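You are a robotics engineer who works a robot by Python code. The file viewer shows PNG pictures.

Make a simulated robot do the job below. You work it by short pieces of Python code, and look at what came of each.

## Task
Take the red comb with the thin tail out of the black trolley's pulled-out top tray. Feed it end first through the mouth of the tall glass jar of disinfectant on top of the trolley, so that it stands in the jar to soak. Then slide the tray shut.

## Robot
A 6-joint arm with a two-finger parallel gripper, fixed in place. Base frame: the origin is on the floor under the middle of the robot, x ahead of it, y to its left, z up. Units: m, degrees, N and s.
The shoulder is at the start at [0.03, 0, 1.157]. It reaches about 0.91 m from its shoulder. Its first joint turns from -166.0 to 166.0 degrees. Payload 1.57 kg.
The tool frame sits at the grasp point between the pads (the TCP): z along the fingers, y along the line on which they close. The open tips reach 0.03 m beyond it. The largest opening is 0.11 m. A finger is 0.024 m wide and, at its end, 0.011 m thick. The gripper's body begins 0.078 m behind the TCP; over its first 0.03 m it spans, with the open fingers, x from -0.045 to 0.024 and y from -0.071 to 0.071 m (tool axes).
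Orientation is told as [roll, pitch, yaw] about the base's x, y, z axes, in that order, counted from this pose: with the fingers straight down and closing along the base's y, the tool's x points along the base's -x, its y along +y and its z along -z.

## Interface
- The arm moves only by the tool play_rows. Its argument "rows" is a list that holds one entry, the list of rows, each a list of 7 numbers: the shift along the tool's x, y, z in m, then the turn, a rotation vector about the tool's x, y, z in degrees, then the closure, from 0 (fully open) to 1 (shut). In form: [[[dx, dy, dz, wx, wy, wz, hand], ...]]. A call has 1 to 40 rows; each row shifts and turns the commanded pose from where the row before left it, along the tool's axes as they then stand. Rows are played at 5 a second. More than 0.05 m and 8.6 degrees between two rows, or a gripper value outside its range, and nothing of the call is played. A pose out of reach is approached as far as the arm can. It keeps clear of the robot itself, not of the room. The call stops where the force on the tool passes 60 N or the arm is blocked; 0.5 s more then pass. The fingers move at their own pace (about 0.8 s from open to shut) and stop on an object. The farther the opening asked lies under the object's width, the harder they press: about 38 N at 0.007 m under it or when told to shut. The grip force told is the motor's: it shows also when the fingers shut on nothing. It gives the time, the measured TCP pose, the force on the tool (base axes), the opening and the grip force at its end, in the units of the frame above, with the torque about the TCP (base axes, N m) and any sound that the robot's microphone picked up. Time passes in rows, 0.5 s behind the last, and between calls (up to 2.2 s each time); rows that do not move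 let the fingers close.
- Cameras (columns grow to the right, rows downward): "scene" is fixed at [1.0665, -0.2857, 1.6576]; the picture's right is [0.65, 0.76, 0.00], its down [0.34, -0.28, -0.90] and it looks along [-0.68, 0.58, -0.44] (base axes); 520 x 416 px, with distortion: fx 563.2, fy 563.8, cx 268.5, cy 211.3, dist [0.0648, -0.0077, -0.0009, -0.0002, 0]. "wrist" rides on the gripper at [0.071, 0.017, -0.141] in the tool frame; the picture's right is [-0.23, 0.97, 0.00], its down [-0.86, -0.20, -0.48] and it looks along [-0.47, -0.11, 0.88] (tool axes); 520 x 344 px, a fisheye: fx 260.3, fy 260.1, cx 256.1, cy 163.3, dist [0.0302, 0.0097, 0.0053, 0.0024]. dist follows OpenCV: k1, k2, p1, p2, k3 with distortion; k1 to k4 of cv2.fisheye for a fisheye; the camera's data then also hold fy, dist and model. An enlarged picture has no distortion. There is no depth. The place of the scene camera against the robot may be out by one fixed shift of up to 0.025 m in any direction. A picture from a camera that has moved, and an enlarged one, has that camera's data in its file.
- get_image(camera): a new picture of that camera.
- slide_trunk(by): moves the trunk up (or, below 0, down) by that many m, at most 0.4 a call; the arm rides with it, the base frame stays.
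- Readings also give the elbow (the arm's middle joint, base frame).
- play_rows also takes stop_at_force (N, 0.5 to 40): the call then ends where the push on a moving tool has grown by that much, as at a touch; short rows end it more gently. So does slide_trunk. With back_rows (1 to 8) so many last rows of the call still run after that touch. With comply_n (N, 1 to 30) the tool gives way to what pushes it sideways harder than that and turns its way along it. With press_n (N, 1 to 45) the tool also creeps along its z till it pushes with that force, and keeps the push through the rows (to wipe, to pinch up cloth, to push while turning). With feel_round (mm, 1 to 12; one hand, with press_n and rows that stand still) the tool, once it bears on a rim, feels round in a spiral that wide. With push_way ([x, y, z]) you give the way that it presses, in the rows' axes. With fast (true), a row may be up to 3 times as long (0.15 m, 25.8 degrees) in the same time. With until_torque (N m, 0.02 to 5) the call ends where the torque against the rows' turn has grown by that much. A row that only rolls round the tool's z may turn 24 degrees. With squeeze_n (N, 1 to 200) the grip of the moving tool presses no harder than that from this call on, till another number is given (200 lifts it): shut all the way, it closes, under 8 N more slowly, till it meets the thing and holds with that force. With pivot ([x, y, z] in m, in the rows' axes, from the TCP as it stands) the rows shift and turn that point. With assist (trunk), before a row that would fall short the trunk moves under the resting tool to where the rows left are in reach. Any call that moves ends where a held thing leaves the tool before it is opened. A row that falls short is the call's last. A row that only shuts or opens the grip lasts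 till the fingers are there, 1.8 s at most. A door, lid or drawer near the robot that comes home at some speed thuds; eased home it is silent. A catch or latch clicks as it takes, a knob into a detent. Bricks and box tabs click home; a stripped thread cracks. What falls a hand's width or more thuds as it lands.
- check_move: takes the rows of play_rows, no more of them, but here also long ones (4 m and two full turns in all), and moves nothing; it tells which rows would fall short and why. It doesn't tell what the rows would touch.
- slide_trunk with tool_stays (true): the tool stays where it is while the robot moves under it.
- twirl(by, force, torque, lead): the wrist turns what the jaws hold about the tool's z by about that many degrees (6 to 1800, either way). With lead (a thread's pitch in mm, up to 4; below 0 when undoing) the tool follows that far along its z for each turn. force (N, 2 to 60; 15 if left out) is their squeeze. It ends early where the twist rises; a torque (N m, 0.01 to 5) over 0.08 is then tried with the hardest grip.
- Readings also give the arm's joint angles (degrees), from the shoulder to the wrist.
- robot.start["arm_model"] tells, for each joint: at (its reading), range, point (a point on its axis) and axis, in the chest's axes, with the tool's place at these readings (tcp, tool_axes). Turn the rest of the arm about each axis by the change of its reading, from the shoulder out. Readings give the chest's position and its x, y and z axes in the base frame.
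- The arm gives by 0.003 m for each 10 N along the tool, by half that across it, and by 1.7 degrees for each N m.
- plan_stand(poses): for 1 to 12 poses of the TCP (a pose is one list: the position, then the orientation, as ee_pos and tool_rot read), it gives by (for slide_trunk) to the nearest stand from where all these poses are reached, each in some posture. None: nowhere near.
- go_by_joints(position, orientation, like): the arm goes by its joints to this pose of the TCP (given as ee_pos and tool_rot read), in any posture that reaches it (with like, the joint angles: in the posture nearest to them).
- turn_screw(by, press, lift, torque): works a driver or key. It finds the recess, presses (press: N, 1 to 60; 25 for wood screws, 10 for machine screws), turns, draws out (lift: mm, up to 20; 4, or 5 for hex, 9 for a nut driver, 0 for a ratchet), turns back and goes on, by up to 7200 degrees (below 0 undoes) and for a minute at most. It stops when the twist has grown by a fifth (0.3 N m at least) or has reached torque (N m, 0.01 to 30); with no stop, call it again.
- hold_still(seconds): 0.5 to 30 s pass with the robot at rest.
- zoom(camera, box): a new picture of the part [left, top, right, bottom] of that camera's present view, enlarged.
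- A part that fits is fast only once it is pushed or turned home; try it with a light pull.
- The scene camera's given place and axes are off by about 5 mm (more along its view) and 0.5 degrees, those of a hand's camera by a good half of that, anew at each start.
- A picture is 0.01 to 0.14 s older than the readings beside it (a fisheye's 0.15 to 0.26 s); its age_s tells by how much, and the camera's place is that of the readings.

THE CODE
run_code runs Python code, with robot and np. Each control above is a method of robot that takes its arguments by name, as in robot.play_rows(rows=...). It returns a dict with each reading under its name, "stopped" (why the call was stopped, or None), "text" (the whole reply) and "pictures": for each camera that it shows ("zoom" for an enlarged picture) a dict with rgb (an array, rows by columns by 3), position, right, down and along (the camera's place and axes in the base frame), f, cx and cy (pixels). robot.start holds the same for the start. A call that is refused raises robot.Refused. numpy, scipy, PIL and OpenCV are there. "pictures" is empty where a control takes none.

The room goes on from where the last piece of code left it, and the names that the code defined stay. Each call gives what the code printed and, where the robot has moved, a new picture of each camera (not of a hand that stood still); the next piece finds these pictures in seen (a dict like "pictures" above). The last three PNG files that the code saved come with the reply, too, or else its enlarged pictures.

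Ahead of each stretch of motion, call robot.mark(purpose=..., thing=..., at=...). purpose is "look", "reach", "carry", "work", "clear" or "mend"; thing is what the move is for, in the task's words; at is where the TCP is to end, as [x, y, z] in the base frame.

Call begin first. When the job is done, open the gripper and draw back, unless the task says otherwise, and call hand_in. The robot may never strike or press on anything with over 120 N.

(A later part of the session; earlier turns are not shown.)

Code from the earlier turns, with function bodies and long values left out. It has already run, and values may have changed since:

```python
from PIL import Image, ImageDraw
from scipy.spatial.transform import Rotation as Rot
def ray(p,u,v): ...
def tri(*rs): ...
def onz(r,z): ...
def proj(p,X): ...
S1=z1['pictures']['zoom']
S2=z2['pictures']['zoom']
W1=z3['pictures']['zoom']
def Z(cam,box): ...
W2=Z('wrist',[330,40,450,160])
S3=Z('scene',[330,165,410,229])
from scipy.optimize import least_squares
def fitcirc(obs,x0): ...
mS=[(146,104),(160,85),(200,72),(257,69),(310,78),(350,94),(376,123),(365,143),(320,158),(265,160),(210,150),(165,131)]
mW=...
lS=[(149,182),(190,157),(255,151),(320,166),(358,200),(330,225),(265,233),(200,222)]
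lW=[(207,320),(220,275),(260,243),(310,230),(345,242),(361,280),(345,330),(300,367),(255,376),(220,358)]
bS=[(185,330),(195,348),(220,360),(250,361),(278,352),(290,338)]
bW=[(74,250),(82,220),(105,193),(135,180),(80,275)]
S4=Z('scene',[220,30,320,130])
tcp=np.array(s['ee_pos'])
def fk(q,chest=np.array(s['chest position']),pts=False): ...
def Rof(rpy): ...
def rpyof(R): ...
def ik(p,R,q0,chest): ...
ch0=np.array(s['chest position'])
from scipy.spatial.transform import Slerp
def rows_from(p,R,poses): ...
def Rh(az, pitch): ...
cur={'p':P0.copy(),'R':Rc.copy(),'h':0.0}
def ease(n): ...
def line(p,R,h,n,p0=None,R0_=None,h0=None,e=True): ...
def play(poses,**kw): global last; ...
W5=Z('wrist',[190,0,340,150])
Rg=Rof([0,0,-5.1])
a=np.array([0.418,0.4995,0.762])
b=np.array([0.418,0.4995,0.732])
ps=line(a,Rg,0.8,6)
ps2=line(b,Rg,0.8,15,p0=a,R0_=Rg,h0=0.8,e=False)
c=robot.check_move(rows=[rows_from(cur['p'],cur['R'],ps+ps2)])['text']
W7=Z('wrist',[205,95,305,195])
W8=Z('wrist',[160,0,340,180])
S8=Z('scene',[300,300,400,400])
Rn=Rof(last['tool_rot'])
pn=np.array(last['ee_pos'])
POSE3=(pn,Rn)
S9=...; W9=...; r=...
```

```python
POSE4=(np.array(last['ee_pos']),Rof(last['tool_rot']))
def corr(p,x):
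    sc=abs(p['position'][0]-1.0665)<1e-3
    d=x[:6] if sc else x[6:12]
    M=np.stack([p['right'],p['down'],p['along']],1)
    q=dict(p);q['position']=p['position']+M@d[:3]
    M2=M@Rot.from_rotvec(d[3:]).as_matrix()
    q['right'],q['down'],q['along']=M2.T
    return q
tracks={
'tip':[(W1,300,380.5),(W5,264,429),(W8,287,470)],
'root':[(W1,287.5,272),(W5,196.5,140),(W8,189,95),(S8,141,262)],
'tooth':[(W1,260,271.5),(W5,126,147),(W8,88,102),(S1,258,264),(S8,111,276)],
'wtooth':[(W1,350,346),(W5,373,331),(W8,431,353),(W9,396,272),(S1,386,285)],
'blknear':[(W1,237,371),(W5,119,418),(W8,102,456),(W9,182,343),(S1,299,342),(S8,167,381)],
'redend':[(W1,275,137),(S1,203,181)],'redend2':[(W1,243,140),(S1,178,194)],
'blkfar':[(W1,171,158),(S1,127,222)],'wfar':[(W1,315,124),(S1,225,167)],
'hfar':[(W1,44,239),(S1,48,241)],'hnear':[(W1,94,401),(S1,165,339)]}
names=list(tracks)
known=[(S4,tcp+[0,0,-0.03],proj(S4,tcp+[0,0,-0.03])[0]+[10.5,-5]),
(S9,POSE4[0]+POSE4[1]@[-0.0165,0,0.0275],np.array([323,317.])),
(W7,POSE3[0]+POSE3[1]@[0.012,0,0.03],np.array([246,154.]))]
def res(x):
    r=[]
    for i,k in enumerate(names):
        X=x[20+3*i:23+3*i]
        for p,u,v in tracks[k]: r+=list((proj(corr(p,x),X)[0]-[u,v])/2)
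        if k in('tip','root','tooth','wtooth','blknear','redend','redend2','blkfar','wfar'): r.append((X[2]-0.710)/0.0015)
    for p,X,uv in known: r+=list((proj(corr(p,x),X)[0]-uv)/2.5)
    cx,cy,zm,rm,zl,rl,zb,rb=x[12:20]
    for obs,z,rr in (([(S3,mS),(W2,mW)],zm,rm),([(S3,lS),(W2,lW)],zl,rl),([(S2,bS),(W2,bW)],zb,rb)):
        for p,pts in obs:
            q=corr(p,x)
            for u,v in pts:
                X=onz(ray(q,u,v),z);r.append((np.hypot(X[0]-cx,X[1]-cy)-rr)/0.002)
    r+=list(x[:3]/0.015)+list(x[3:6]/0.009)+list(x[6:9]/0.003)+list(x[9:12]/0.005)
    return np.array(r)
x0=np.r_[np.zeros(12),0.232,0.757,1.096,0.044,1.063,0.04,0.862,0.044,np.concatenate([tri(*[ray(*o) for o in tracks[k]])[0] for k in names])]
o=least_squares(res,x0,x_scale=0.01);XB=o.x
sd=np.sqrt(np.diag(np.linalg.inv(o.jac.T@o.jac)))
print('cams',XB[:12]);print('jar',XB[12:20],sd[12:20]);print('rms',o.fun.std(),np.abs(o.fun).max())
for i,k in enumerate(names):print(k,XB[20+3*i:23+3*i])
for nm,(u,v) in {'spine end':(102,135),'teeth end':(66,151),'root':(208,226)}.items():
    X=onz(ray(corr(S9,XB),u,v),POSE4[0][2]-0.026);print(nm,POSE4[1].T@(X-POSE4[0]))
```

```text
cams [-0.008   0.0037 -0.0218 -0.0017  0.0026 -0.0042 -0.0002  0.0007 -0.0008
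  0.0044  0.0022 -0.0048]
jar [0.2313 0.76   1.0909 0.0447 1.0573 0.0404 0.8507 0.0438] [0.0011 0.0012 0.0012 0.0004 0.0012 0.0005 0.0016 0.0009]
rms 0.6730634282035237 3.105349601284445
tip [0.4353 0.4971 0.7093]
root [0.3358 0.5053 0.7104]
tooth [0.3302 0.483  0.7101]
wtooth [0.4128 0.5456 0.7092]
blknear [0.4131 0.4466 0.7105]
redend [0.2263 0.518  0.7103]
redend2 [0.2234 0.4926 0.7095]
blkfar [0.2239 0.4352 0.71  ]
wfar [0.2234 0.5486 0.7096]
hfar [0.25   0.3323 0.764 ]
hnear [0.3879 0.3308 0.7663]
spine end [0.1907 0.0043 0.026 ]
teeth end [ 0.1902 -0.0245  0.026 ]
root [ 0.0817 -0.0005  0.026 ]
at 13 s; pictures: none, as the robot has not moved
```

```python
J=np.array([0.2313,0.760,1.091])
END=np.array([0.193,-0.0095,0.0275]);G=np.array([0,0,0.0275])
Ra=Rh(45,3);pa=J+[0,0,0.028]-Ra@END
p0=cur['p'];c1=p0+[-0.02,-0.01,0.30];c2=pa+[0.06,-0.17,0.03]
n=26;T=ease(n);sl=Slerp([0,1],Rot.from_matrix([cur['R'],Ra]))
ps=[]
for t in T:
    p=(1-t)**3*p0+3*(1-t)**2*t*c1+3*(1-t)*t*t*c2+t**3*pa
    w=np.clip((t-0.05)/0.95,0,1); w=0.5*w+0.5*(3*w*w-2*w**3)
    ps.append((p,sl(min(w,1)).as_matrix(),1.0))
q=last['joint angles']
for p,R,h in ps:
    q,e=ik(p,R,q,ch0);E=p+R@END
    print(p.round(3),'end',E.round(3),'to jar axis',round(np.hypot(*(E-J)[:2]),3),q.round(0),round(e,4))
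rows=np.array(rows_from(cur['p'],cur['R'],ps));print(np.linalg.norm(rows[:,:3],axis=1).max(),np.linalg.norm(rows[:,3:6],axis=1).max())
Rb=Rh(45,11);fw=np.array([.7071,.7071,0]);pb=J+0.02*fw+0.004*Rb[:,1]+[0,0,0.008]-Rb@G
print('final end',pb+Rb@END)
print(robot.check_move(rows=[rows_from(cur['p'],cur['R'],ps+line(pb,Rb,1,10,p0=pa,R0_=Ra))])['text'])
```

```text
[0.416 0.492 0.854] end [0.223 0.5   0.826] to jar axis 0.261 [-52.  71.   0.  51. -19.  68.  38.] 0.0
[0.415 0.492 0.865] end [0.222 0.499 0.838] to jar axis 0.261 [-52.  70.   0.  51. -19.  69.  38.] 0.0
[0.413 0.491 0.883] end [0.22  0.499 0.855] to jar axis 0.261 [-52.  68.   0.  53. -19.  70.  38.] 0.0
[0.411 0.491 0.906] end [0.218 0.498 0.876] to jar axis 0.262 [-52.  65.   0.  55. -20.  71.  38.] 0.0
[0.407 0.492 0.934] end [0.216 0.497 0.899] to jar axis 0.264 [-53.  60.   0.  59. -21.  70.  39.] 0.0
[0.403 0.494 0.966] end [0.212 0.495 0.922] to jar axis 0.265 [-54.  55.   0.  62. -22.  68.  40.] 0.0
[0.396 0.497 1.   ] end [0.209 0.495 0.946] to jar axis 0.266 [-55.  50.   0.  66. -24.  67.  41.] 0.0
[0.389 0.502 1.036] end [0.205 0.495 0.97 ] to jar axis 0.266 [-57.  46.   0.  69. -26.  65.  43.] 0.0
[0.379 0.509 1.072] end [0.202 0.497 0.992] to jar axis 0.265 [-59.  41.   0.  72. -29.  63.  46.] 0.0
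[0.368 0.517 1.108] end [0.199 0.501 1.012] to jar axis 0.261 [-62.  36.   0.  75. -33.  60.  49.] 0.0
[0.356 0.528 1.143] end [0.198 0.508 1.03 ] to jar axis 0.254 [-65.  32.   0.  77. -38.  58.  53.] 0.0
[0.343 0.541 1.175] end [0.199 0.518 1.046] to jar axis 0.244 [-68.  29.   0.  79. -45.  56.  58.] 0.0
[0.329 0.556 1.205] end [0.202 0.531 1.06 ] to jar axis 0.231 [-71.  27.   0.  80. -52.  53.  63.] 0.0
[0.315 0.572 1.232] end [0.206 0.548 1.072] to jar axis 0.214 [-75.  26.   0.  81. -60.  52.  69.] 0.0
[0.301 0.591 1.255] end [0.211 0.567 1.083] to jar axis 0.194 [-78.  25.   0.  82. -69.  51.  75.] 0.0
[0.286 0.61  1.274] end [0.216 0.589 1.093] to jar axis 0.172 [-80.  26.   0.  82. -78.  50.  81.] 0.0
[0.273 0.63  1.289] end [0.221 0.613 1.102] to jar axis 0.148 [-82.  27.   0.  81. -87.  50.  86.] 0.0
[0.261 0.65  1.301] end [0.225 0.637 1.109] to jar axis 0.123 [-84.  29.   0.  79. -95.  50.  90.] 0.0
[0.25  0.67  1.309] end [0.228 0.661 1.115] to jar axis 0.099 [ -86.   31.    0.   77. -101.   51.   93.] 0.0
[0.24  0.689 1.313] end [0.231 0.684 1.118] to jar axis 0.076 [ -87.   33.    0.   75. -106.   51.   95.] 0.0
[0.231 0.707 1.316] end [0.232 0.705 1.121] to jar axis 0.055 [ -87.   36.    0.   72. -110.   52.   96.] 0.0
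[0.225 0.723 1.316] end [0.232 0.724 1.121] to jar axis 0.036 [ -88.   39.    0.   69. -113.   52.   96.] 0.0
[0.219 0.736 1.316] end [0.232 0.739 1.121] to jar axis 0.021 [ -88.   41.    0.   66. -114.   52.   96.] 0.0
[0.215 0.746 1.315] end [0.232 0.75  1.12 ] to jar axis 0.01 [ -89.   43.    0.   63. -115.   52.   96.] 0.0
[0.213 0.752 1.314] end [0.231 0.758 1.119] to jar axis 0.002 [ -89.   44.    0.   62. -115.   52.   96.] 0.0
[0.212 0.754 1.313] end [0.231 0.76  1.119] to jar axis 0.0 [ -89.   45.    0.   61. -116.   52.   95.] 0.0
0.03859553196802673 7.406373333989841
final end [0.2233 0.7442 0.9095]
would fall short: row 16, 17, 18, 19, 20, 21, 22, 32, 33, 34, 35, 36 (row 16: the arm would meet the robot's body; short by 0.014 m and 3.0 degrees; no clear posture reaches the last pose from here; it does with the tool turned by [-6.0, 9.0, 10.0] degrees about the base axes; with assist the robot looks for a place from which the rows are in reach)
at 13 s; pictures: scene, wrist
```

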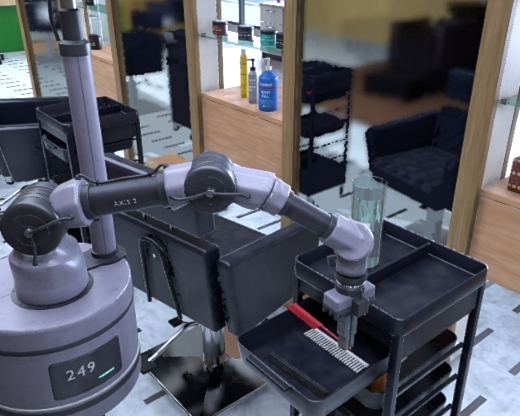

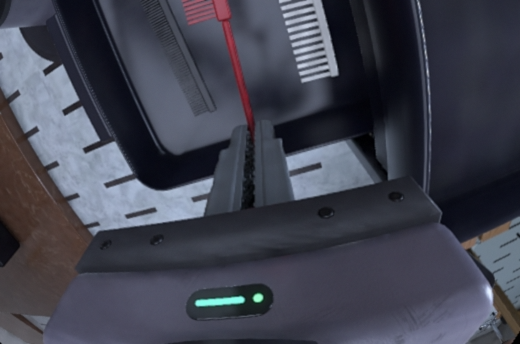

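```python
def plan(az,n=26,c2o=(0.09,-0.14,0.03),ph=11):
    Ra=Rh(az,3);pa=J+[0,0,0.028]-Ra@END
    p0=cur['p'];c1=p0+[-0.01,-0.0,0.30];c2=pa+np.array(c2o)
    sl=Slerp([0,1],Rot.from_matrix([cur['R'],Ra]));ps=[]
    for t in ease(n):
        p=(1-t)**3*p0+3*(1-t)**2*t*c1+3*(1-t)*t*t*c2+t**3*pa
        w=np.clip((t-0.05)/0.95,0,1); w=0.5*w+0.5*(3*w*w-2*w**3)
        ps.append((p,sl(min(w,1)).as_matrix(),1.0))
    Rb=Rh(az,ph);fw=np.array([np.cos(np.radians(az)),np.sin(np.radians(az)),0]);pb=J+0.02*fw+0.004*Rb[:,1]+[0,0,0.008]-Rb@G
    return ps,line(pb,Rb,1,12,p0=pa,R0_=Ra)
for az in (50,54,58,62,100,110):
    ps,ins=plan(az)
    q=last['joint angles'];Q=[]
    for p,R,h in ps+ins:
        q,e=ik(p,R,q,ch0);Q.append(q)
    Q=np.array(Q)
    print(az,Q[25].round(0),Q[-1].round(0),'min5',Q[:,5].min().round(0),'step',np.abs(np.diff(Q,axis=0)).max().round(0))
    print('   ',robot.check_move(rows=[rows_from(cur['p'],cur['R'],ps+ins)])['text'])
```

```text
50 [ -87.   41.    0.   67. -120.   46.  104.] [ -86.   56.    0.   73. -134.   49.  124.] min5 42.0 step 10.0
    would fall short: row 21, 22, 23, 24, 25, 27, 28, 29, 30, 31, 32, 33, 34 (row 21: the arm would meet the robot's body; short by 0.015 m and 3.0 degrees; no clear posture reaches the last pose from here; it does with the tool turned by [-7.0, 8.0, 10.0] degrees about the base axes; with assist the robot looks for a place from which the rows are in reach)
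54 [ -86.   39.    0.   71. -125.   41.  111.] [ -84.   54.    0.   76. -141.   46.  131.] min5 37.0 step 11.0
    would fall short: row 23, 24, 25, 29 (row 23: the arm would meet the robot's body; short by 0.013 m and 2.0 degrees; no clear posture reaches the last pose from here; it does with the tool turned by [-12.0, 9.0, 0.0] degrees about the base axes; with assist the robot looks for a place from which the rows are in reach)
58 [ -84.   38.    0.   74. -132.   36.  119.] [ -83.   53.    0.   79. -149.   44.  138.] min5 31.0 step 12.0
    every row is in reach
62 [ -82.   36.    0.   76. -140.   32.  128.] [ -81.   52.    0.   81. -157.   42.  145.] min5 26.0 step 15.0
    every row is in reach
100 [ -65.   39.    0.   71.  100.   45. -131.] [ -65.   55.    0.   74.  110.   49. -152.] min5 21.0 step 27.0
    every row is in reach
110 [ -61.   45.    0.   60.   84.   58. -123.] [ -62.   60.    0.   64.   91.   58. -141.] min5 30.0 step 22.0
    every row is in reach
at 13 s; pictures: scene, wrist
```

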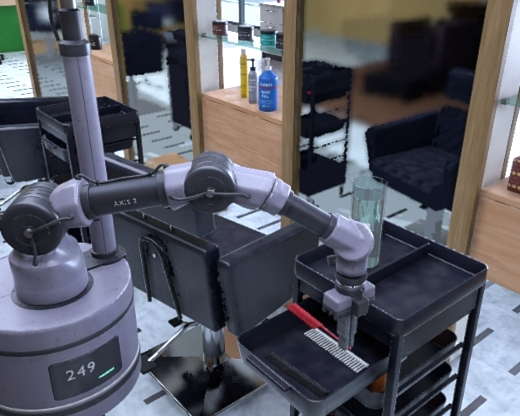

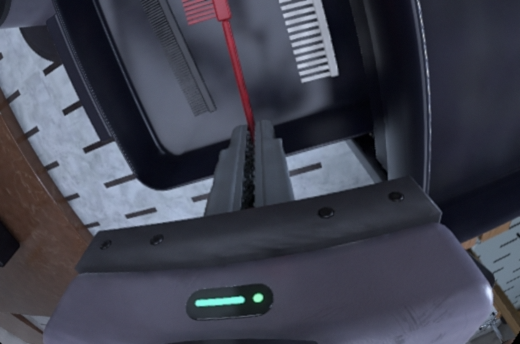

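```python
ps,ins=plan(59,n=28)
q=last['joint angles']
for p,R,h in ps+ins: q,e=ik(p,R,q,ch0)
qrel=q;pb,Rb,_=ins[-1];print(qrel.round(0),pb)
def back(pb,Rb,az,pt,n=24,h0=0.85):
    Rp=Rh(az,pt);pp=np.array([0.319,0.30,0.76])-0.03*Rp[:,2]
    c1=pb+[-0.02,-0.13,0.05];c2=pp+[0,-0.03,0.25]
    sl=Slerp([0,1],Rot.from_matrix([Rb,Rp]));out=[]
    for t in ease(n):
        p=(1-t)**3*pb+3*(1-t)**2*t*c1+3*(1-t)*t*t*c2+t**3*pp
        out.append((p,sl(min(t,1)).as_matrix(),h0))
    return out,line(pp+[0,0.26,0],Rp,h0,8,p0=pp,R0_=Rp,h0=h0,e=False)
for az,pt in ((20,60),(30,45),(45,60),(60,40),(60,60),(90,45),(90,60),(90,70)):
    a_,b_=back(pb,Rb,az,pt);q=qrel;Q=[]
    for p,R,h in a_+b_:
        q,e=ik(p,R,q,ch0);Q.append(q)
    Q=np.array(Q)
    print(az,pt,Q[23].round(0),Q[-1].round(0),'min',Q.min(0).round(0),'max',Q.max(0).round(0),'step',np.abs(np.diff(Q,axis=0)).max().round(0))
    print('   ',robot.check_move(rows=[rows_from(cur['p'],cur['R'],ps[1::2]+ins[5::6]+a_[1::2]+b_[1::2])])['text'])
```

```text
[ -83.   53.    0.   79. -151.   43.  139.] [0.2243 0.7561 1.1042]
20 60 [ -57.   57.    0.  131. -160.   42.  177.] [-73.  70.   0.  77. -69.  31.  99.] min [ -83.   22.    0.   77. -163.   26.   99.] max [-57.  70.   0. 143. -69.  45. 177.] step 14.0
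    would fall short: row 21, 22, 23, 24, 26, 27, 28 (row 21: the arm would meet the robot's body; short by 0.029 m and 3.0 degrees; another posture of the arm reaches the last pose; with assist the robot looks for a place from which the rows are in reach)
30 45 [ -59.   67.    0.  137. -180.   78.  170.] [ -75.   70.    0.   89. -124.   39.  144.] min [ -83.   25.    0.   80. -183.   39.  139.] max [ -58.   70.    0.  150. -124.   80.  171.] step 9.0
    would fall short: row 24, 25, 26, 27, 28, 29 (row 24: joint 3, 4 at its end (1 is at the shoulder); short by 0.073 m and 4.0 degrees; another posture of the arm reaches the last pose; with assist the robot looks for a place from which the rows are in reach)
45 60 [ -46.   57.    0.  135. -192.   48.  168.] [ -67.   66.    0.   88. -102.   13.  116.] min [ -83.   20.    0.   80. -194.   13.  116.] max [ -46.   66.    0.  146. -102.   50.  171.] step 26.0
    would fall short: row 23, 24, 25, 26, 27, 28, 29, 30 (row 23: joint 4 at its end (1 is at the shoulder); short by 0.057 m and 4.0 degrees; another posture of the arm reaches the last pose; with assist the robot looks for a place from which the rows are in reach)
60 40 [ -33.   72.    0.  137. -228.   90.  140.] [ -64.   70.    0.  101. -188.   48.  167.] min [ -83.   24.    0.   80. -229.   43.  140.] max [ -32.   72.    0.  152. -151.   91.  167.] step 8.0
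    would fall short: row 21, 22, 23, 24, 25, 26, 27, 28, 29, 30, 31, 32 (row 21: joint 4 at its end (1 is at the shoulder); short by 0.052 m and 3.0 degrees; another posture of the arm reaches the last pose; with assist the robot looks for a place from which the rows are in reach)
60 60 [ -39.   57.    0.  133. -208.   46.  162.] [ -63.   65.    0.   90. -163.    6.  163.] min [ -83.   19.    0.   80. -211.    6.  139.] max [ -39.   65.    0.  146. -150.   48.  176.] step 15.0
    would fall short: row 22, 23, 24, 25, 26, 27, 28, 29, 30, 31, 32 (row 22: joint 4 at its end (1 is at the shoulder); short by 0.068 m and 4.0 degrees; another posture of the arm reaches the last pose; with assist the robot looks for a place from which the rows are in reach)
90 45 [ -20.   65.    0.  125. -257.   57.  153.] [ -52.   70.    0.   92. -245.   38.  191.] min [ -82.   23.    0.   80. -257.   38.  140.] max [ -19.   70.    0.  144. -151.   63.  191.] step 11.0
    would fall short: row 20, 21, 22, 23, 24, 25, 26, 27, 28, 29, 30, 31, 32 (row 20: joint 4 at its end (1 is at the shoulder); short by 0.055 m and 4.0 degrees; another posture of the arm reaches the last pose; with assist the robot looks for a place from which the rows are in reach)
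90 60 [ -29.   57.    0.  125. -247.   36.  167.] [ -56.   67.    0.   85. -284.   19.  244.] min [ -82.   20.    0.   80. -284.   19.  140.] max [ -28.   67.    0.  140. -151.   43.  244.] step 16.0
    would fall short: row 20, 21, 22, 23, 24, 25, 26, 27, 28, 29, 30, 31, 32 (row 20: joint 4 at its end (1 is at the shoulder); short by 0.022 m and 2.0 degrees; another posture of the arm reaches the last pose; with assist the robot looks for a place from which the rows are in reach)
90 70 [ -35.   54.    0.  122. -249.   21.  184.] [ -58.   68.    0.   76. -337.   25.  296.] min [ -82.   19.    0.   76. -337.   15.  140.] max [ -34.   68.    0.  137. -151.   43.  296.] step 18.0
    would fall short: row 21, 22, 23, 24, 25, 26, 27, 28, 29, 30, 31, 32 (row 21: joint 4 at its end (1 is at the shoulder); short by 0.071 m and 7.0 degrees; another posture of the arm reaches the last pose; with assist the robot looks for a place from which the rows are in reach)
at 13 s; pictures: scene, wrist
```

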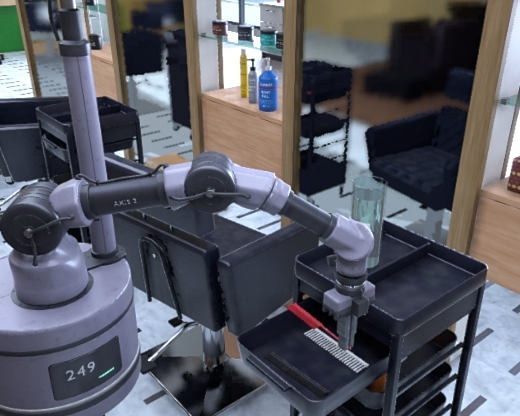

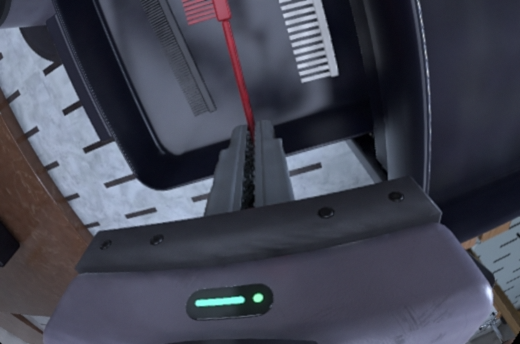

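```python
ps,ins=plan(59,n=28)
for p,R,h in ps[::3]:
    E=p+R@END;print(E.round(3),round(np.hypot(*(E-J)[:2]),3))
rows=np.array(rows_from(cur['p'],cur['R'],ps));print(np.linalg.norm(rows[:,:3],axis=1).max(),np.linalg.norm(rows[:,3:6],axis=1).max())
c=robot.check_move(rows=[rows_from(cur['p'],cur['R'],ps+ins)])['text'];print(c)
if 'every row' in c:
    robot.mark(purpose='carry',thing='red comb with the thin tail',at=ps[-1][0].tolist())
    r=play(ps)
    S10=Z('scene',[290,70,450,230]);S11=Z('scene',[330,135,410,205])
```

```text
[0.223 0.5   0.826] 0.26
[0.221 0.5   0.871] 0.26
[0.216 0.497 0.935] 0.263
[0.211 0.501 0.999] 0.259
[0.214 0.523 1.048] 0.237
[0.227 0.571 1.083] 0.189
[0.239 0.636 1.107] 0.124
[0.241 0.699 1.12 ] 0.061
[0.235 0.744 1.121] 0.017
[0.231 0.76  1.119] 0.0
0.03572083399778222 7.322297787889196
every row is in reach
time: 18.9
ee_pos: [0.2139, 0.7505, 1.3137]
tool_rot: [-4.1, -87.1, 62.9]
ft_force: [-0.1, 0.4, -0.4]
wrist_torque: [-0.02, 0.0, -0.01]
finger_gap: 0.0041
gripper_force: 23.4
joint angles: [-83.8, 37.5, 0.0, 73.9, -132.8, 35.2, 119.9]
elbow: [0.0546, 0.235, 1.4058]
joints allow a turn about the tool's z of: [50.0, -290.0]
trunk travel left (down, up): [-0.15, 0.44]
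chest position: [-0.0009, 0.0006, 1.1579]
chest axes: [[1.0, 0.0, 0.0], [0.0, 1.0, 0.0], [0.0, 0.0, 1.0]]
at 19 s; pictures: scene, wrist, 060_zoom.png, 061_zoom.png
```

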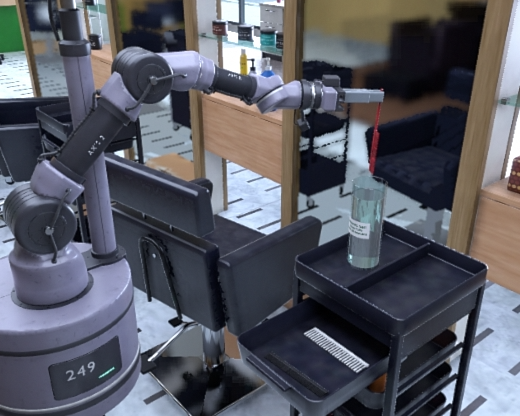

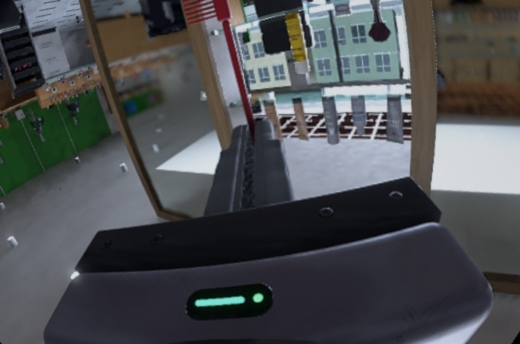

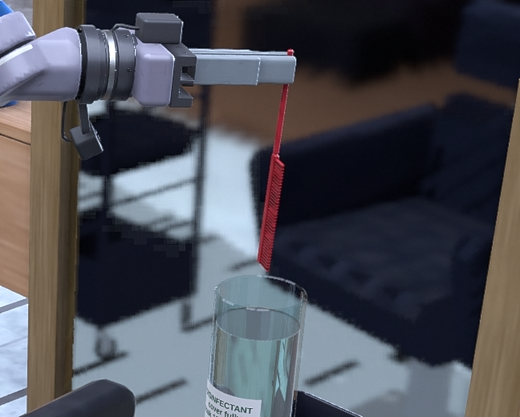

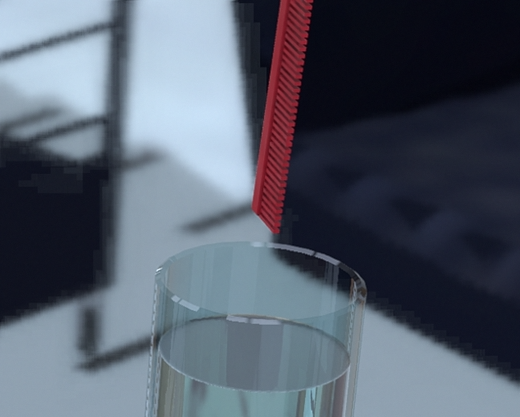

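```python
pn,Rn=np.array(last['ee_pos']),Rof(last['tool_rot'])
Sc=corr(S11,XB)
pr=proj(Sc,[pn+Rn@[0.193,0.004,0.0275],pn+Rn@[0.193,-0.023,0.0275],J]);print(pr)
pb,Rb,_=ins[-1]
pm=pb+[0,0,0.03]
pm[:2]+=0.003*np.array([np.cos(np.radians(59)),np.sin(np.radians(59))])
ps=line(pm,Rb,1.0,13)
for p,R,h in ps: print((p+R@END-J).round(3),end=' ')
if np.linalg.norm(pr[:2].mean(0)-[266,222])<25:
    robot.mark(purpose='carry',thing='red comb into the jar of disinfectant',at=pb.tolist())
    r=play(ps)
    S12=Z('scene',[290,140,450,280]);S13=Z('scene',[330,145,410,215]);W10=Z('wrist',[140,0,360,200])
```

```text
[[257.5381 208.8718]
 [277.8228 232.3765]
 [260.4515 281.9685]]
[-0.    -0.     0.025] [-0.    -0.001  0.016] [-0.    -0.002  0.004] [-0.001 -0.003 -0.013] [-0.001 -0.005 -0.032] [-0.001 -0.006 -0.052] [-0.001 -0.008 -0.073] [-0.002 -0.01  -0.093] [-0.002 -0.011 -0.111] [-0.002 -0.013 -0.127] [-0.002 -0.014 -0.14 ] [-0.002 -0.014 -0.148] [-0.002 -0.015 -0.151] time: 21.9
ee_pos: [0.2262, 0.758, 1.1337]
tool_rot: [1.1, -79.2, 57.7]
ft_force: [-0.1, 0.2, 0.1]
wrist_torque: [0.01, -0.01, -0.02]
finger_gap: 0.0041
gripper_force: 22.8
joint angles: [-82.6, 50.4, 0.0, 77.9, -146.5, 40.3, 136.1]
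elbow: [0.0683, 0.2831, 1.3497]
joints allow a turn about the tool's z of: [30.0, -310.0]
trunk travel left (down, up): [-0.15, 0.44]
chest position: [-0.0009, 0.0006, 1.1579]
chest axes: [[1.0, 0.0, 0.0], [0.0, 1.0, 0.0], [0.0, 0.0, 1.0]]
at 22 s; pictures: scene, wrist, 064_zoom.png, 065_zoom.png, 066_zoom.png
```

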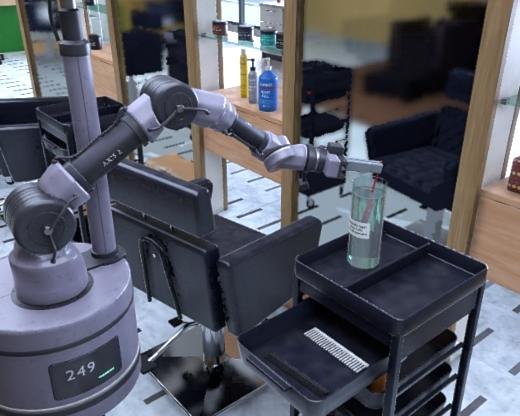

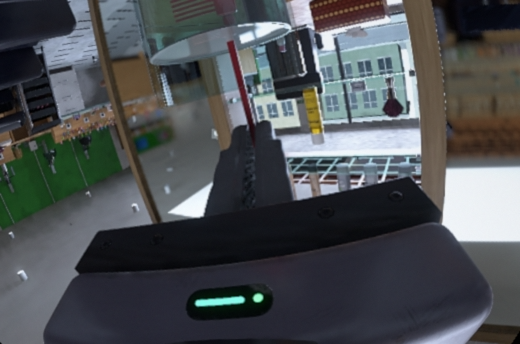

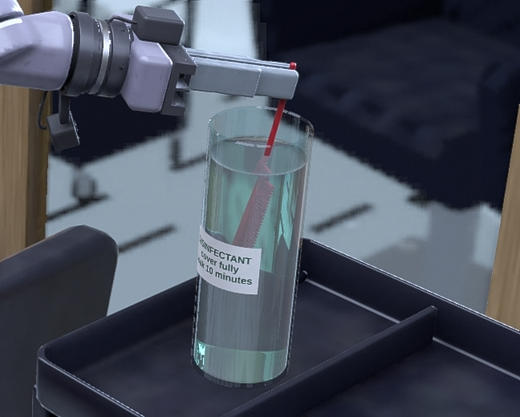

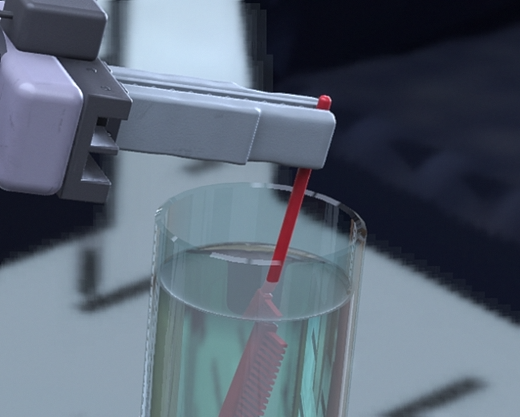

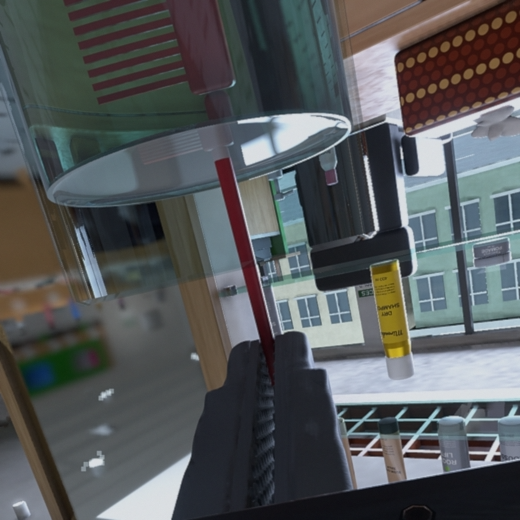

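```python
Wc=corr(W10,XB);print(Wc['position'])
im=Image.fromarray(W10['rgb']);d=ImageDraw.Draw(im)
an=np.linspace(0,2*np.pi,40)
for z,rr,c in ((1.091,0.0445,'red'),(1.0573,0.0404,'yellow')):
    for u,v in proj(Wc,np.stack([J[0]+rr*np.cos(an),J[1]+rr*np.sin(an),z+0*an],1)): d.ellipse([u-1,v-1,u+1,v+1],fill=c)
im.save('a.png')
S14=Z('scene',[230,320,330,400]);Image.fromarray(S14['rgb']).save('b.png')
S15=Z('scene',[280,270,460,414]);Image.fromarray(S15['rgb']).save('c.png')
W1c=corr(W1,XB)
for nm,uv in {'handle L':(43,239),'handle R':(93,402),'front rim L':(46,175),'front rim R':(124,445),'side L a':(100,119),'side L b':(350,60),'side R a':(180,466),'side R b':(405,422)}.items(): print(nm,onz(ray(W1c,*uv),0.765))
for rpy in ([8,0,0],[12,0,0],[12,8,0],[20,10,0]):
  q=[-52,70,0,50,-18,68,38];R=Rof(rpy)
  for y in (0.50,0.38,0.24):
    q,e=ik(np.array([0.319,y,0.775]),R,q,ch0);print(rpy,R[:,2],y,q.round(0),round(e,4))
```

```text
[0.1321 0.6365 1.0915]
handle L [0.2493 0.3315 0.765 ]
handle R [0.3893 0.3295 0.765 ]
front rim L [0.204  0.3484 0.765 ]
front rim R [0.4338 0.3435 0.765 ]
side L a [0.1748 0.3978 0.765 ]
side L b [0.1751 0.5773 0.765 ]
side R a [0.4639 0.3844 0.765 ]
side R b [0.4642 0.5765 0.765 ]
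[8, 0, 0] [ 0.      0.1392 -0.9903] 0.5 [-58.  68.   0.  76.  -0.  34.  42.] 0.0
[8, 0, 0] [ 0.      0.1392 -0.9903] 0.38 [-50.  59.   0. 102.  18.  16.  25.] 0.0
[8, 0, 0] [ 0.      0.1392 -0.9903] 0.24 [-35.  54.   0. 122.  98.   8. -66.] 0.0
[12, 0, 0] [ 0.      0.2079 -0.9781] 0.5 [-57.  67.   0.  80.   9.  28.  36.] 0.0
[12, 0, 0] [ 0.      0.2079 -0.9781] 0.38 [-49.  59.   0. 105.  43.  13.   1.] 0.0
[12, 0, 0] [ 0.      0.2079 -0.9781] 0.24 [-33.  54.   0. 124. 113.  13. -86.] 0.0
[12, 8, 0] [-0.1361  0.2079 -0.9686] 0.5 [-54.  70.   0.  74.  14.  39.  25.] 0.0
[12, 8, 0] [-0.1361  0.2079 -0.9686] 0.38 [-46.  61.   0.  99.  34.  26.   2.] 0.0
[12, 8, 0] [-0.1361  0.2079 -0.9686] 0.24 [-30.  56.   0. 118.  60.  18. -38.] 0.0
[20, 10, 0] [-0.1632  0.342  -0.9254] 0.5 [-52.  68.   0.  80.  36.  34.   6.] 0.0
[20, 10, 0] [-0.1632  0.342  -0.9254] 0.38 [-42.  61.   0. 103.  59.  27. -26.] 0.0
[20, 10, 0] [-0.1632  0.342  -0.9254] 0.24 [-25.  57.   0. 119.  74.  26. -60.] 0.0
at 22 s; pictures: a.png, b.png, c.png
```

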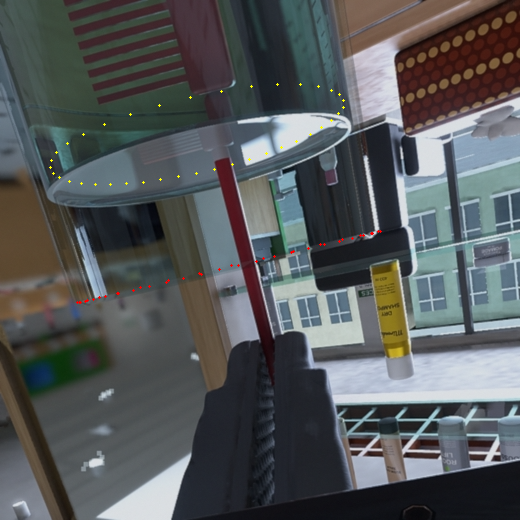

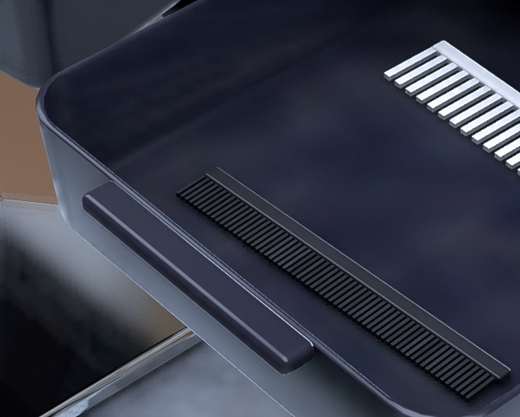

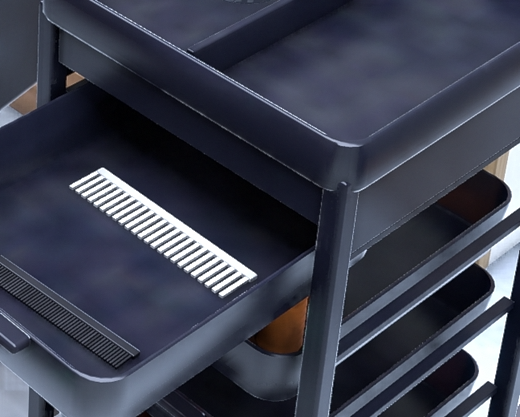

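```python
fw=np.array([np.cos(np.radians(59)),np.sin(np.radians(59)),0])
Rb=Rh(59,13);pb=J+0.023*fw+0.004*Rb[:,1]+[0,0,0.0045]-Rb@G
ps=line(pb,Rb,1.0,7)
c=robot.check_move(rows=[rows_from(cur['p'],cur['R'],ps)])['text'];print(c,pb+Rb@END-J)
if 'every row' in c:
    robot.mark(purpose='carry',thing='red comb into the jar of disinfectant',at=pb.tolist())
    r=play(ps,stop_at_force=2.5)
    if not r['stopped']:
        robot.mark(purpose='clear',thing='red comb in the jar of disinfectant',at=pb.tolist())
        r=play([(pb,Rb,0.85)]*2)
    S12=Z('scene',[290,140,450,280]);W10=Z('wrist',[140,0,360,200])
```

```text
every row is in reach [-0.0058 -0.0203 -0.1836]
time: 23.8
ee_pos: [0.2262, 0.7583, 1.1027]
tool_rot: [0.3, -77.0, 59.0]
ft_force: [0.7, 0.3, 0.6]
wrist_torque: [0.0, 0.02, 0.02]
finger_gap: 0.0041
gripper_force: 22.9
joint angles: [-82.3, 53.0, 0.0, 77.6, -147.5, 39.6, 137.9]
elbow: [0.0712, 0.2944, 1.3351]
joints allow a turn about the tool's z of: [30.0, -310.0]
trunk travel left (down, up): [-0.15, 0.44]
chest position: [-0.001, 0.0006, 1.1579]
chest axes: [[1.0, 0.0, 0.0001], [0.0, 1.0, 0.0], [-0.0001, 0.0, 1.0]]
time: 25.0
ee_pos: [0.2262, 0.7584, 1.1026]
tool_rot: [0.5, -77.0, 58.4]
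ft_force: [0.1, 0.9, -0.1]
mean force: [0.01, -0.09, 0.03]
wrist_torque: [0.0, -0.01, 0.0]
finger_gap: 0.0168
gripper_force: 0.1
joint angles: [-82.5, 53.1, 0.0, 77.3, -146.3, 39.9, 136.9]
elbow: [0.0713, 0.2947, 1.3326]
joints allow a turn about the tool's z of: [30.0, -310.0]
trunk travel left (down, up): [-0.15, 0.44]
chest position: [-0.0009, 0.0006, 1.1579]
chest axes: [[1.0, 0.0, 0.0], [0.0, 1.0, 0.0], [0.0, 0.0, 1.0]]
at 25 s; pictures: scene, wrist, 073_zoom.png, 074_zoom.png
```

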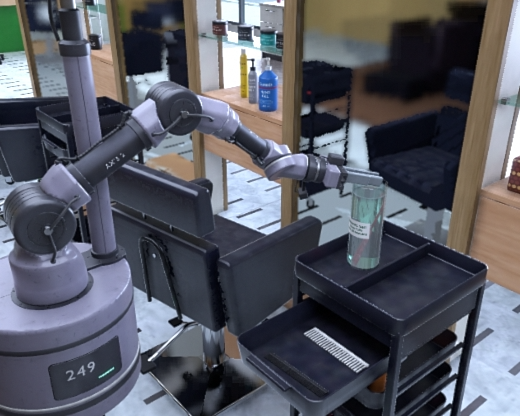

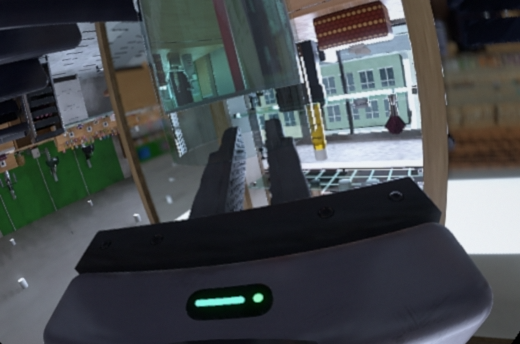

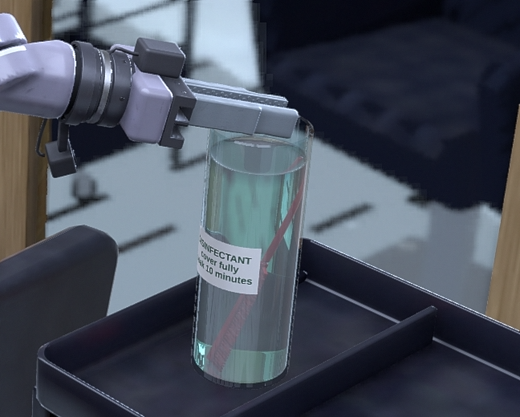

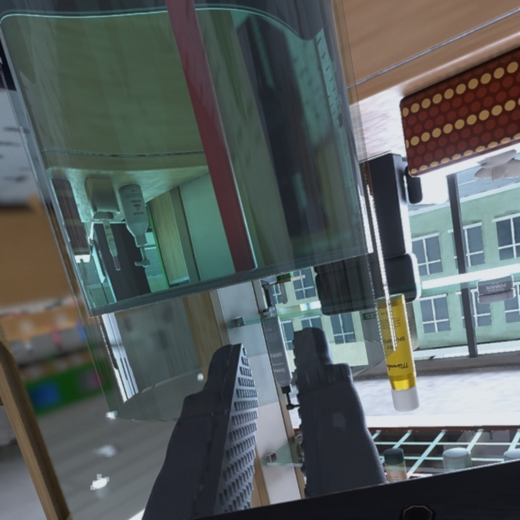

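```python
q0,_=ik(cur['p'],cur['R'],last['joint angles'],ch0)
CP=np.array([0,0.066,0.018])   # back of the leading finger
def handpts(p,R,h):
    g=0.055*(1-h);P=[]
    for sx in(-.012,.012):
        for sy in(-1,1):
            for z in np.linspace(-0.078,0.03,19):
                for t in (0,0.016 if z<-0.01 else 0.011): P.append([sx,sy*(g+t),z])
    for sx in(-.045,.024):
        for sy in(-.071,.071):P.append([sx,sy,-.078])
    P.append([0.095,0.017,-0.135])
    return p+np.array(P)@R.T
def clear(P):
    dj=np.hypot(np.maximum(np.hypot(P[:,0]-J[0],P[:,1]-J[1])-0.0445,0),np.maximum(P[:,2]-1.091,0)).min()
    dr=np.hypot(np.hypot(P[:,0]-J[0],P[:,1]-J[1])-0.0425,P[:,2]-1.091).min()
    box=lambda lo,hi:np.linalg.norm(np.maximum(np.maximum(np.array(lo)-P,P-np.array(hi)),0),axis=1).min()
    return np.round([dr,dj,box([.135,.571,0],[.5,.95,.895]),box([.17,.33,.70],[.47,.6,.768])],3)
Rs_=Rof([2,0,0]);Re_=Rof([10,0,0])
pS=np.array([0.319,0.312,0.76])-Rs_@CP;pE=np.array([0.319,0.575,0.76])-Re_@CP
q1,e1=ik(cur['p']+[0.0,-0.12,0.13],Rh(55,28),q0,ch0)
q3,e3=ik(pS,Rs_,[-40,54,0,118,-20,15,40],ch0)
q2,e2=ik(pS+[0,0.04,0.22],Rs_,q3,ch0)
print(q0,q1,q2,q3,e1,e2,e3)
n=28;ps=[]
for t in ease(n):
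    q=(1-t)**3*q0+3*(1-t)**2*t*q1+3*(1-t)*t*t*q2+t**3*q3
    p,R=fk(q,ch0);R=Rot.from_matrix(R).as_matrix();h=0.85*float(np.clip(1-(t-0.2)/0.5,0,1));ps.append((p,R,h))
    print(p.round(3),R[:,2].round(2),q.round(0),round(h,2),clear(handpts(p,R,h)))
push=line(pE,Re_,0,10,p0=pS,R0_=Rs_,h0=0,e=False)
q=q3
for p,R,h in push:
    q,e=ik(p,R,q,ch0);print(p.round(3),q.round(0))
rows=np.array(rows_from(cur['p'],cur['R'],ps));print(np.linalg.norm(rows[:,:3],axis=1).max(),np.linalg.norm(rows[:,3:6],axis=1).max())
print(robot.check_move(rows=[rows_from(cur['p'],cur['R'],ps+push)])['text'])
```

```text
[ -82.3242   53.0223    0.       77.6428 -147.2049   39.9212  137.5804] [-80.9412  23.4058   0.      93.8351 -88.7882  26.5702  87.5146] [-43.6283  23.3449   0.     116.8375  -9.2955  44.7039  30.2096] [-39.1899  54.2464   0.     118.8873  13.8204   6.7048  22.1113] 4.456765556663257e-07 1.5430469684401882e-06 4.275546411344571e-10
[0.227 0.758 1.103] [ 0.5   0.83 -0.23] [ -82.   53.    0.   78. -147.   40.  137.] 0.85 [0.006 0.    0.147 0.278]
[0.229 0.754 1.108] [ 0.51  0.82 -0.24] [ -82.   52.    0.   78. -145.   39.  135.] 0.85 [0.011 0.    0.153 0.284]
[0.234 0.748 1.115] [ 0.53  0.81 -0.25] [ -82.   50.    0.   79. -142.   39.  133.] 0.85 [0.011 0.005 0.162 0.292]
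[0.241 0.738 1.123] [ 0.55  0.79 -0.27] [ -82.   48.    0.   80. -137.   38.  129.] 0.85 [0.013 0.012 0.173 0.302]
[0.251 0.725 1.13 ] [ 0.57  0.77 -0.3 ] [ -81.   46.    0.   82. -132.   37.  125.] 0.85 [0.019 0.019 0.185 0.313]
[0.263 0.708 1.136] [ 0.6   0.73 -0.33] [ -80.   44.    0.   84. -126.   36.  120.] 0.85 [0.023 0.023 0.196 0.323]
[0.278 0.687 1.138] [ 0.62  0.69 -0.38] [ -79.   41.    0.   86. -119.   36.  114.] 0.85 [0.032 0.031 0.206 0.333]
[0.295 0.662 1.136] [ 0.64  0.63 -0.44] [ -78.   39.    0.   88. -111.   35.  107.] 0.85 [0.057 0.055 0.214 0.34 ]
[0.312 0.633 1.128] [ 0.65  0.57 -0.5 ] [ -76.   37.    0.   90. -102.   35.  101.] 0.78 [0.085 0.083 0.207 0.337]
[0.328 0.6   1.116] [ 0.65  0.49 -0.57] [-74.  35.   0.  93. -93.  34.  93.] 0.69 [0.117 0.115 0.193 0.321]
[0.343 0.564 1.099] [ 0.64  0.42 -0.65] [-71.  33.   0.  96. -83.  34.  86.] 0.61 [0.144 0.142 0.174 0.301]
[0.354 0.526 1.078] [ 0.6   0.34 -0.72] [-68.  32.   0.  98. -73.  33.  79.] 0.52 [0.165 0.163 0.151 0.278]
[0.36  0.489 1.055] [ 0.55  0.26 -0.79] [-65.  31.   0. 101. -63.  33.  71.] 0.43 [0.19  0.188 0.133 0.253]
[0.362 0.453 1.03 ] [ 0.48  0.19 -0.86] [-62.  31.   0. 104. -53.  33.  64.] 0.34 [0.219 0.217 0.125 0.228]
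[0.361 0.419 1.004] [ 0.4   0.14 -0.91] [-59.  31.   0. 106. -44.  32.  57.] 0.25 [0.248 0.246 0.128 0.202]
[0.357 0.39  0.979] [ 0.32  0.1  -0.94] [-56.  32.   0. 108. -35.  31.  51.] 0.16 [0.277 0.274 0.134 0.178]
[0.351 0.365 0.954] [ 0.24  0.08 -0.97] [-53.  33.   0. 111. -27.  29.  45.] 0.07 [0.306 0.3   0.145 0.155]
[0.345 0.343 0.931] [ 0.16  0.06 -0.98] [-50.  35.   0. 112. -19.  28.  40.] 0.0 [0.331 0.317 0.16  0.133]
[0.34  0.325 0.908] [ 0.1   0.06 -0.99] [-47.  37.   0. 114. -12.  26.  36.] 0.0 [0.353 0.333 0.178 0.111]
[0.336 0.309 0.886] [ 0.06  0.06 -1.  ] [-45.  40.   0. 115.  -6.  23.  32.] 0.0 [0.373 0.347 0.191 0.09 ]
[0.332 0.295 0.864] [ 0.03  0.06 -1.  ] [-43.  42.   0. 116.  -1.  21.  29.] 0.0 [0.392 0.36  0.205 0.069]
[0.329 0.283 0.844] [ 0.01  0.06 -1.  ] [-42.  45.   0. 117.   3.  18.  27.] 0.0 [0.41  0.371 0.218 0.049]
[0.326 0.272 0.825] [-0.    0.06 -1.  ] [-41.  47.   0. 118.   7.  15.  25.] 0.0 [0.427 0.381 0.229 0.031]
[0.324 0.263 0.809] [-0.    0.05 -1.  ] [-40.  49.   0. 118.   9.  13.  24.] 0.0 [0.442 0.39  0.238 0.014]
[0.322 0.255 0.795] [-0.    0.04 -1.  ] [-40.  51.   0. 119.  11.  10.  23.] 0.0 [0.454 0.397 0.245 0.007]
[0.32  0.25  0.785] [-0.    0.04 -1.  ] [-39.  53.   0. 119.  13.   8.  22.] 0.0 [0.463 0.402 0.251 0.013]
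[0.319 0.247 0.778] [-0.    0.04 -1.  ] [-39.  54.   0. 119.  14.   7.  22.] 0.0 [0.469 0.405 0.254 0.016]
[0.319 0.245 0.776] [ 0.    0.03 -1.  ] [-39.  54.   0. 119.  14.   7.  22.] 0.0 [0.471 0.406 0.255 0.018]
[0.319 0.272 0.775] [-42.  55.   0. 116.  14.   9.  24.]
[0.319 0.298 0.774] [-44.  56.   0. 112.  13.  11.  26.]
[0.319 0.324 0.773] [-46.  57.   0. 109.  12.  13.  28.]
[0.319 0.35  0.772] [-48.  58.   0. 105.  11.  15.  30.]
[0.319 0.376 0.771] [-50.  60.   0. 101.  10.  18.  32.]
[0.319 0.402 0.77 ] [-52.  61.   0.  96.   9.  20.  34.]
[0.319 0.428 0.769] [-54.  63.   0.  92.   8.  23.  36.]
[0.319 0.455 0.768] [-55.  65.   0.  87.   6.  25.  37.]
[0.319 0.481 0.767] [-57.  67.   0.  81.   5.  28.  39.]
[0.319 0.507 0.766] [-58.  70.   0.  75.   4.  32.  40.]
0.044851824899556386 7.259621556820796
every row is in reach
at 25 s; pictures: scene, wrist
```

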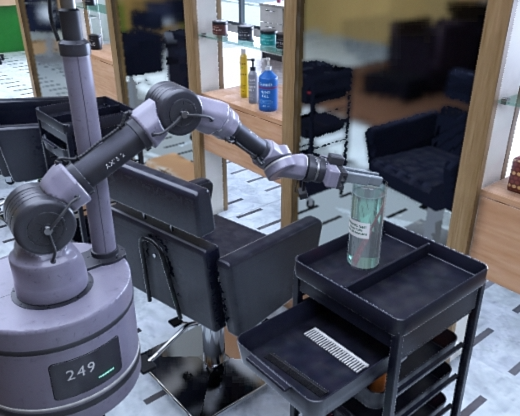

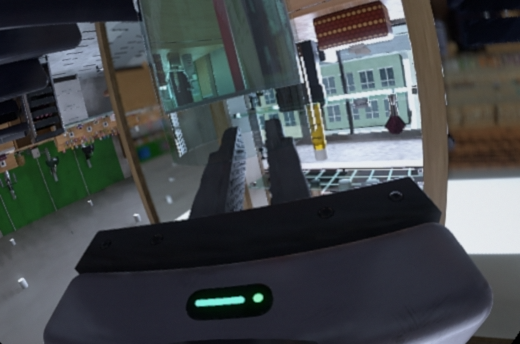

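```python
Rs_=Rof([2,6,0]);Re_=Rof([11,6,0])
pS=np.array([0.319,0.314,0.757])-Rs_@CP;pE=np.array([0.319,0.575,0.757])-Re_@CP
q3,e3=ik(pS,Rs_,[-40,54,0,118,0,15,30],ch0)
q2,e2=ik(pS+[0,0.0,0.22],Rs_,q3,ch0)
n=29;ps=[]
for t in ease(n):
    q=(1-t)**3*q0+3*(1-t)**2*t*q1+3*(1-t)*t*t*q2+t**3*q3
    p,R=fk(q,ch0);R=Rot.from_matrix(R).as_matrix();h=0.85*float(np.clip(1-(t-0.2)/0.5,0,1))
    p=p+np.array([0,0,0.5*t*max(0,1-t/0.4)**2])
    ps.append((p,R,h))
C=np.array([clear(handpts(*x)) for x in ps]);print(C[:7,0],C[-8:,3],C[:,2].min())
push=line(pE,Re_,0,10,p0=pS,R0_=Rs_,h0=0,e=False)
rows=np.array(rows_from(cur['p'],cur['R'],ps));m=np.linalg.norm(rows[:,:3],axis=1).max(),np.linalg.norm(rows[:,3:6],axis=1).max();print(m,q3)
c=robot.check_move(rows=[rows_from(cur['p'],cur['R'],ps+push)])['text'];print(c)
if 'every row' in c and C[:,3].min()>0.011 and m[0]<0.05 and m[1]<8.6:
    robot.mark(purpose='reach',thing="trolley's top tray",at=pS.tolist())
    r=play(ps)
    W11=Z('wrist',[260,20,440,190]);S16=Z('scene',[200,300,345,416])
```

```text
[0.008 0.014 0.02  0.031 0.044 0.051 0.057] [0.063 0.044 0.026 0.011 0.01  0.013 0.015 0.016] 0.137
(np.float64(0.04894846322779194), np.float64(7.58137140510492)) [-36.9461  55.976    0.     113.9024  16.7479  16.9324  12.2558]
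every row is in reach
at 25 s; pictures: scene, wrist
```

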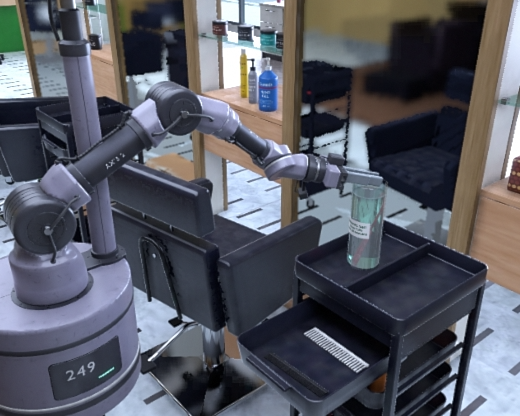

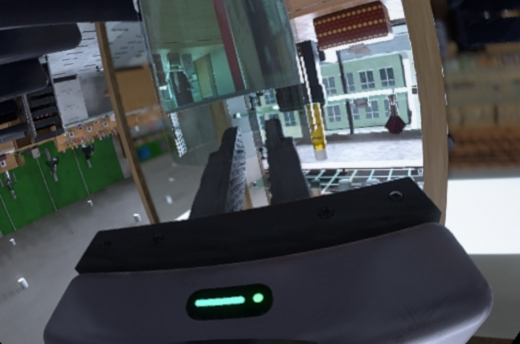

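```python
ps=[(p+np.array([0,-0.005*np.clip((t-0.6)/0.25,0,1),0]),R,h) for (p,R,h),t in zip(ps,ease(n))]
pS=ps[-1][0]
C=np.array([clear(handpts(*x)) for x in ps]);print(C[-8:,3])
c=robot.check_move(rows=[rows_from(cur['p'],cur['R'],ps+push)])['text'];print(c)
if 'every row' in c:
    robot.mark(purpose='reach',thing="trolley's top tray",at=pS.tolist())
    r=play(ps)
    W11=Z('wrist',[260,20,440,190]);S16=Z('scene',[200,300,345,416])
```

```text
[0.063 0.044 0.027 0.014 0.015 0.018 0.02  0.021]
every row is in reach
time: 31.4
ee_pos: [0.3196, 0.2428, 0.7724]
tool_rot: [2.1, 5.8, 0.0]
ft_force: [-0.1, -0.3, 0.3]
wrist_torque: [0.0, 0.01, 0.01]
finger_gap: 0.11
gripper_force: 0.1
joint angles: [-36.6, 55.6, 0.0, 114.8, 18.2, 16.1, 10.9]
elbow: [0.2749, 0.181, 1.3226]
joints allow a turn about the tool's z of: [160.0, -180.0]
trunk travel left (down, up): [-0.15, 0.44]
chest position: [-0.0009, 0.0007, 1.1579]
chest axes: [[1.0, 0.0, 0.0], [0.0, 1.0, -0.0001], [0.0, 0.0001, 1.0]]
at 31 s; pictures: scene, wrist, 082_zoom.png, 083_zoom.png
```

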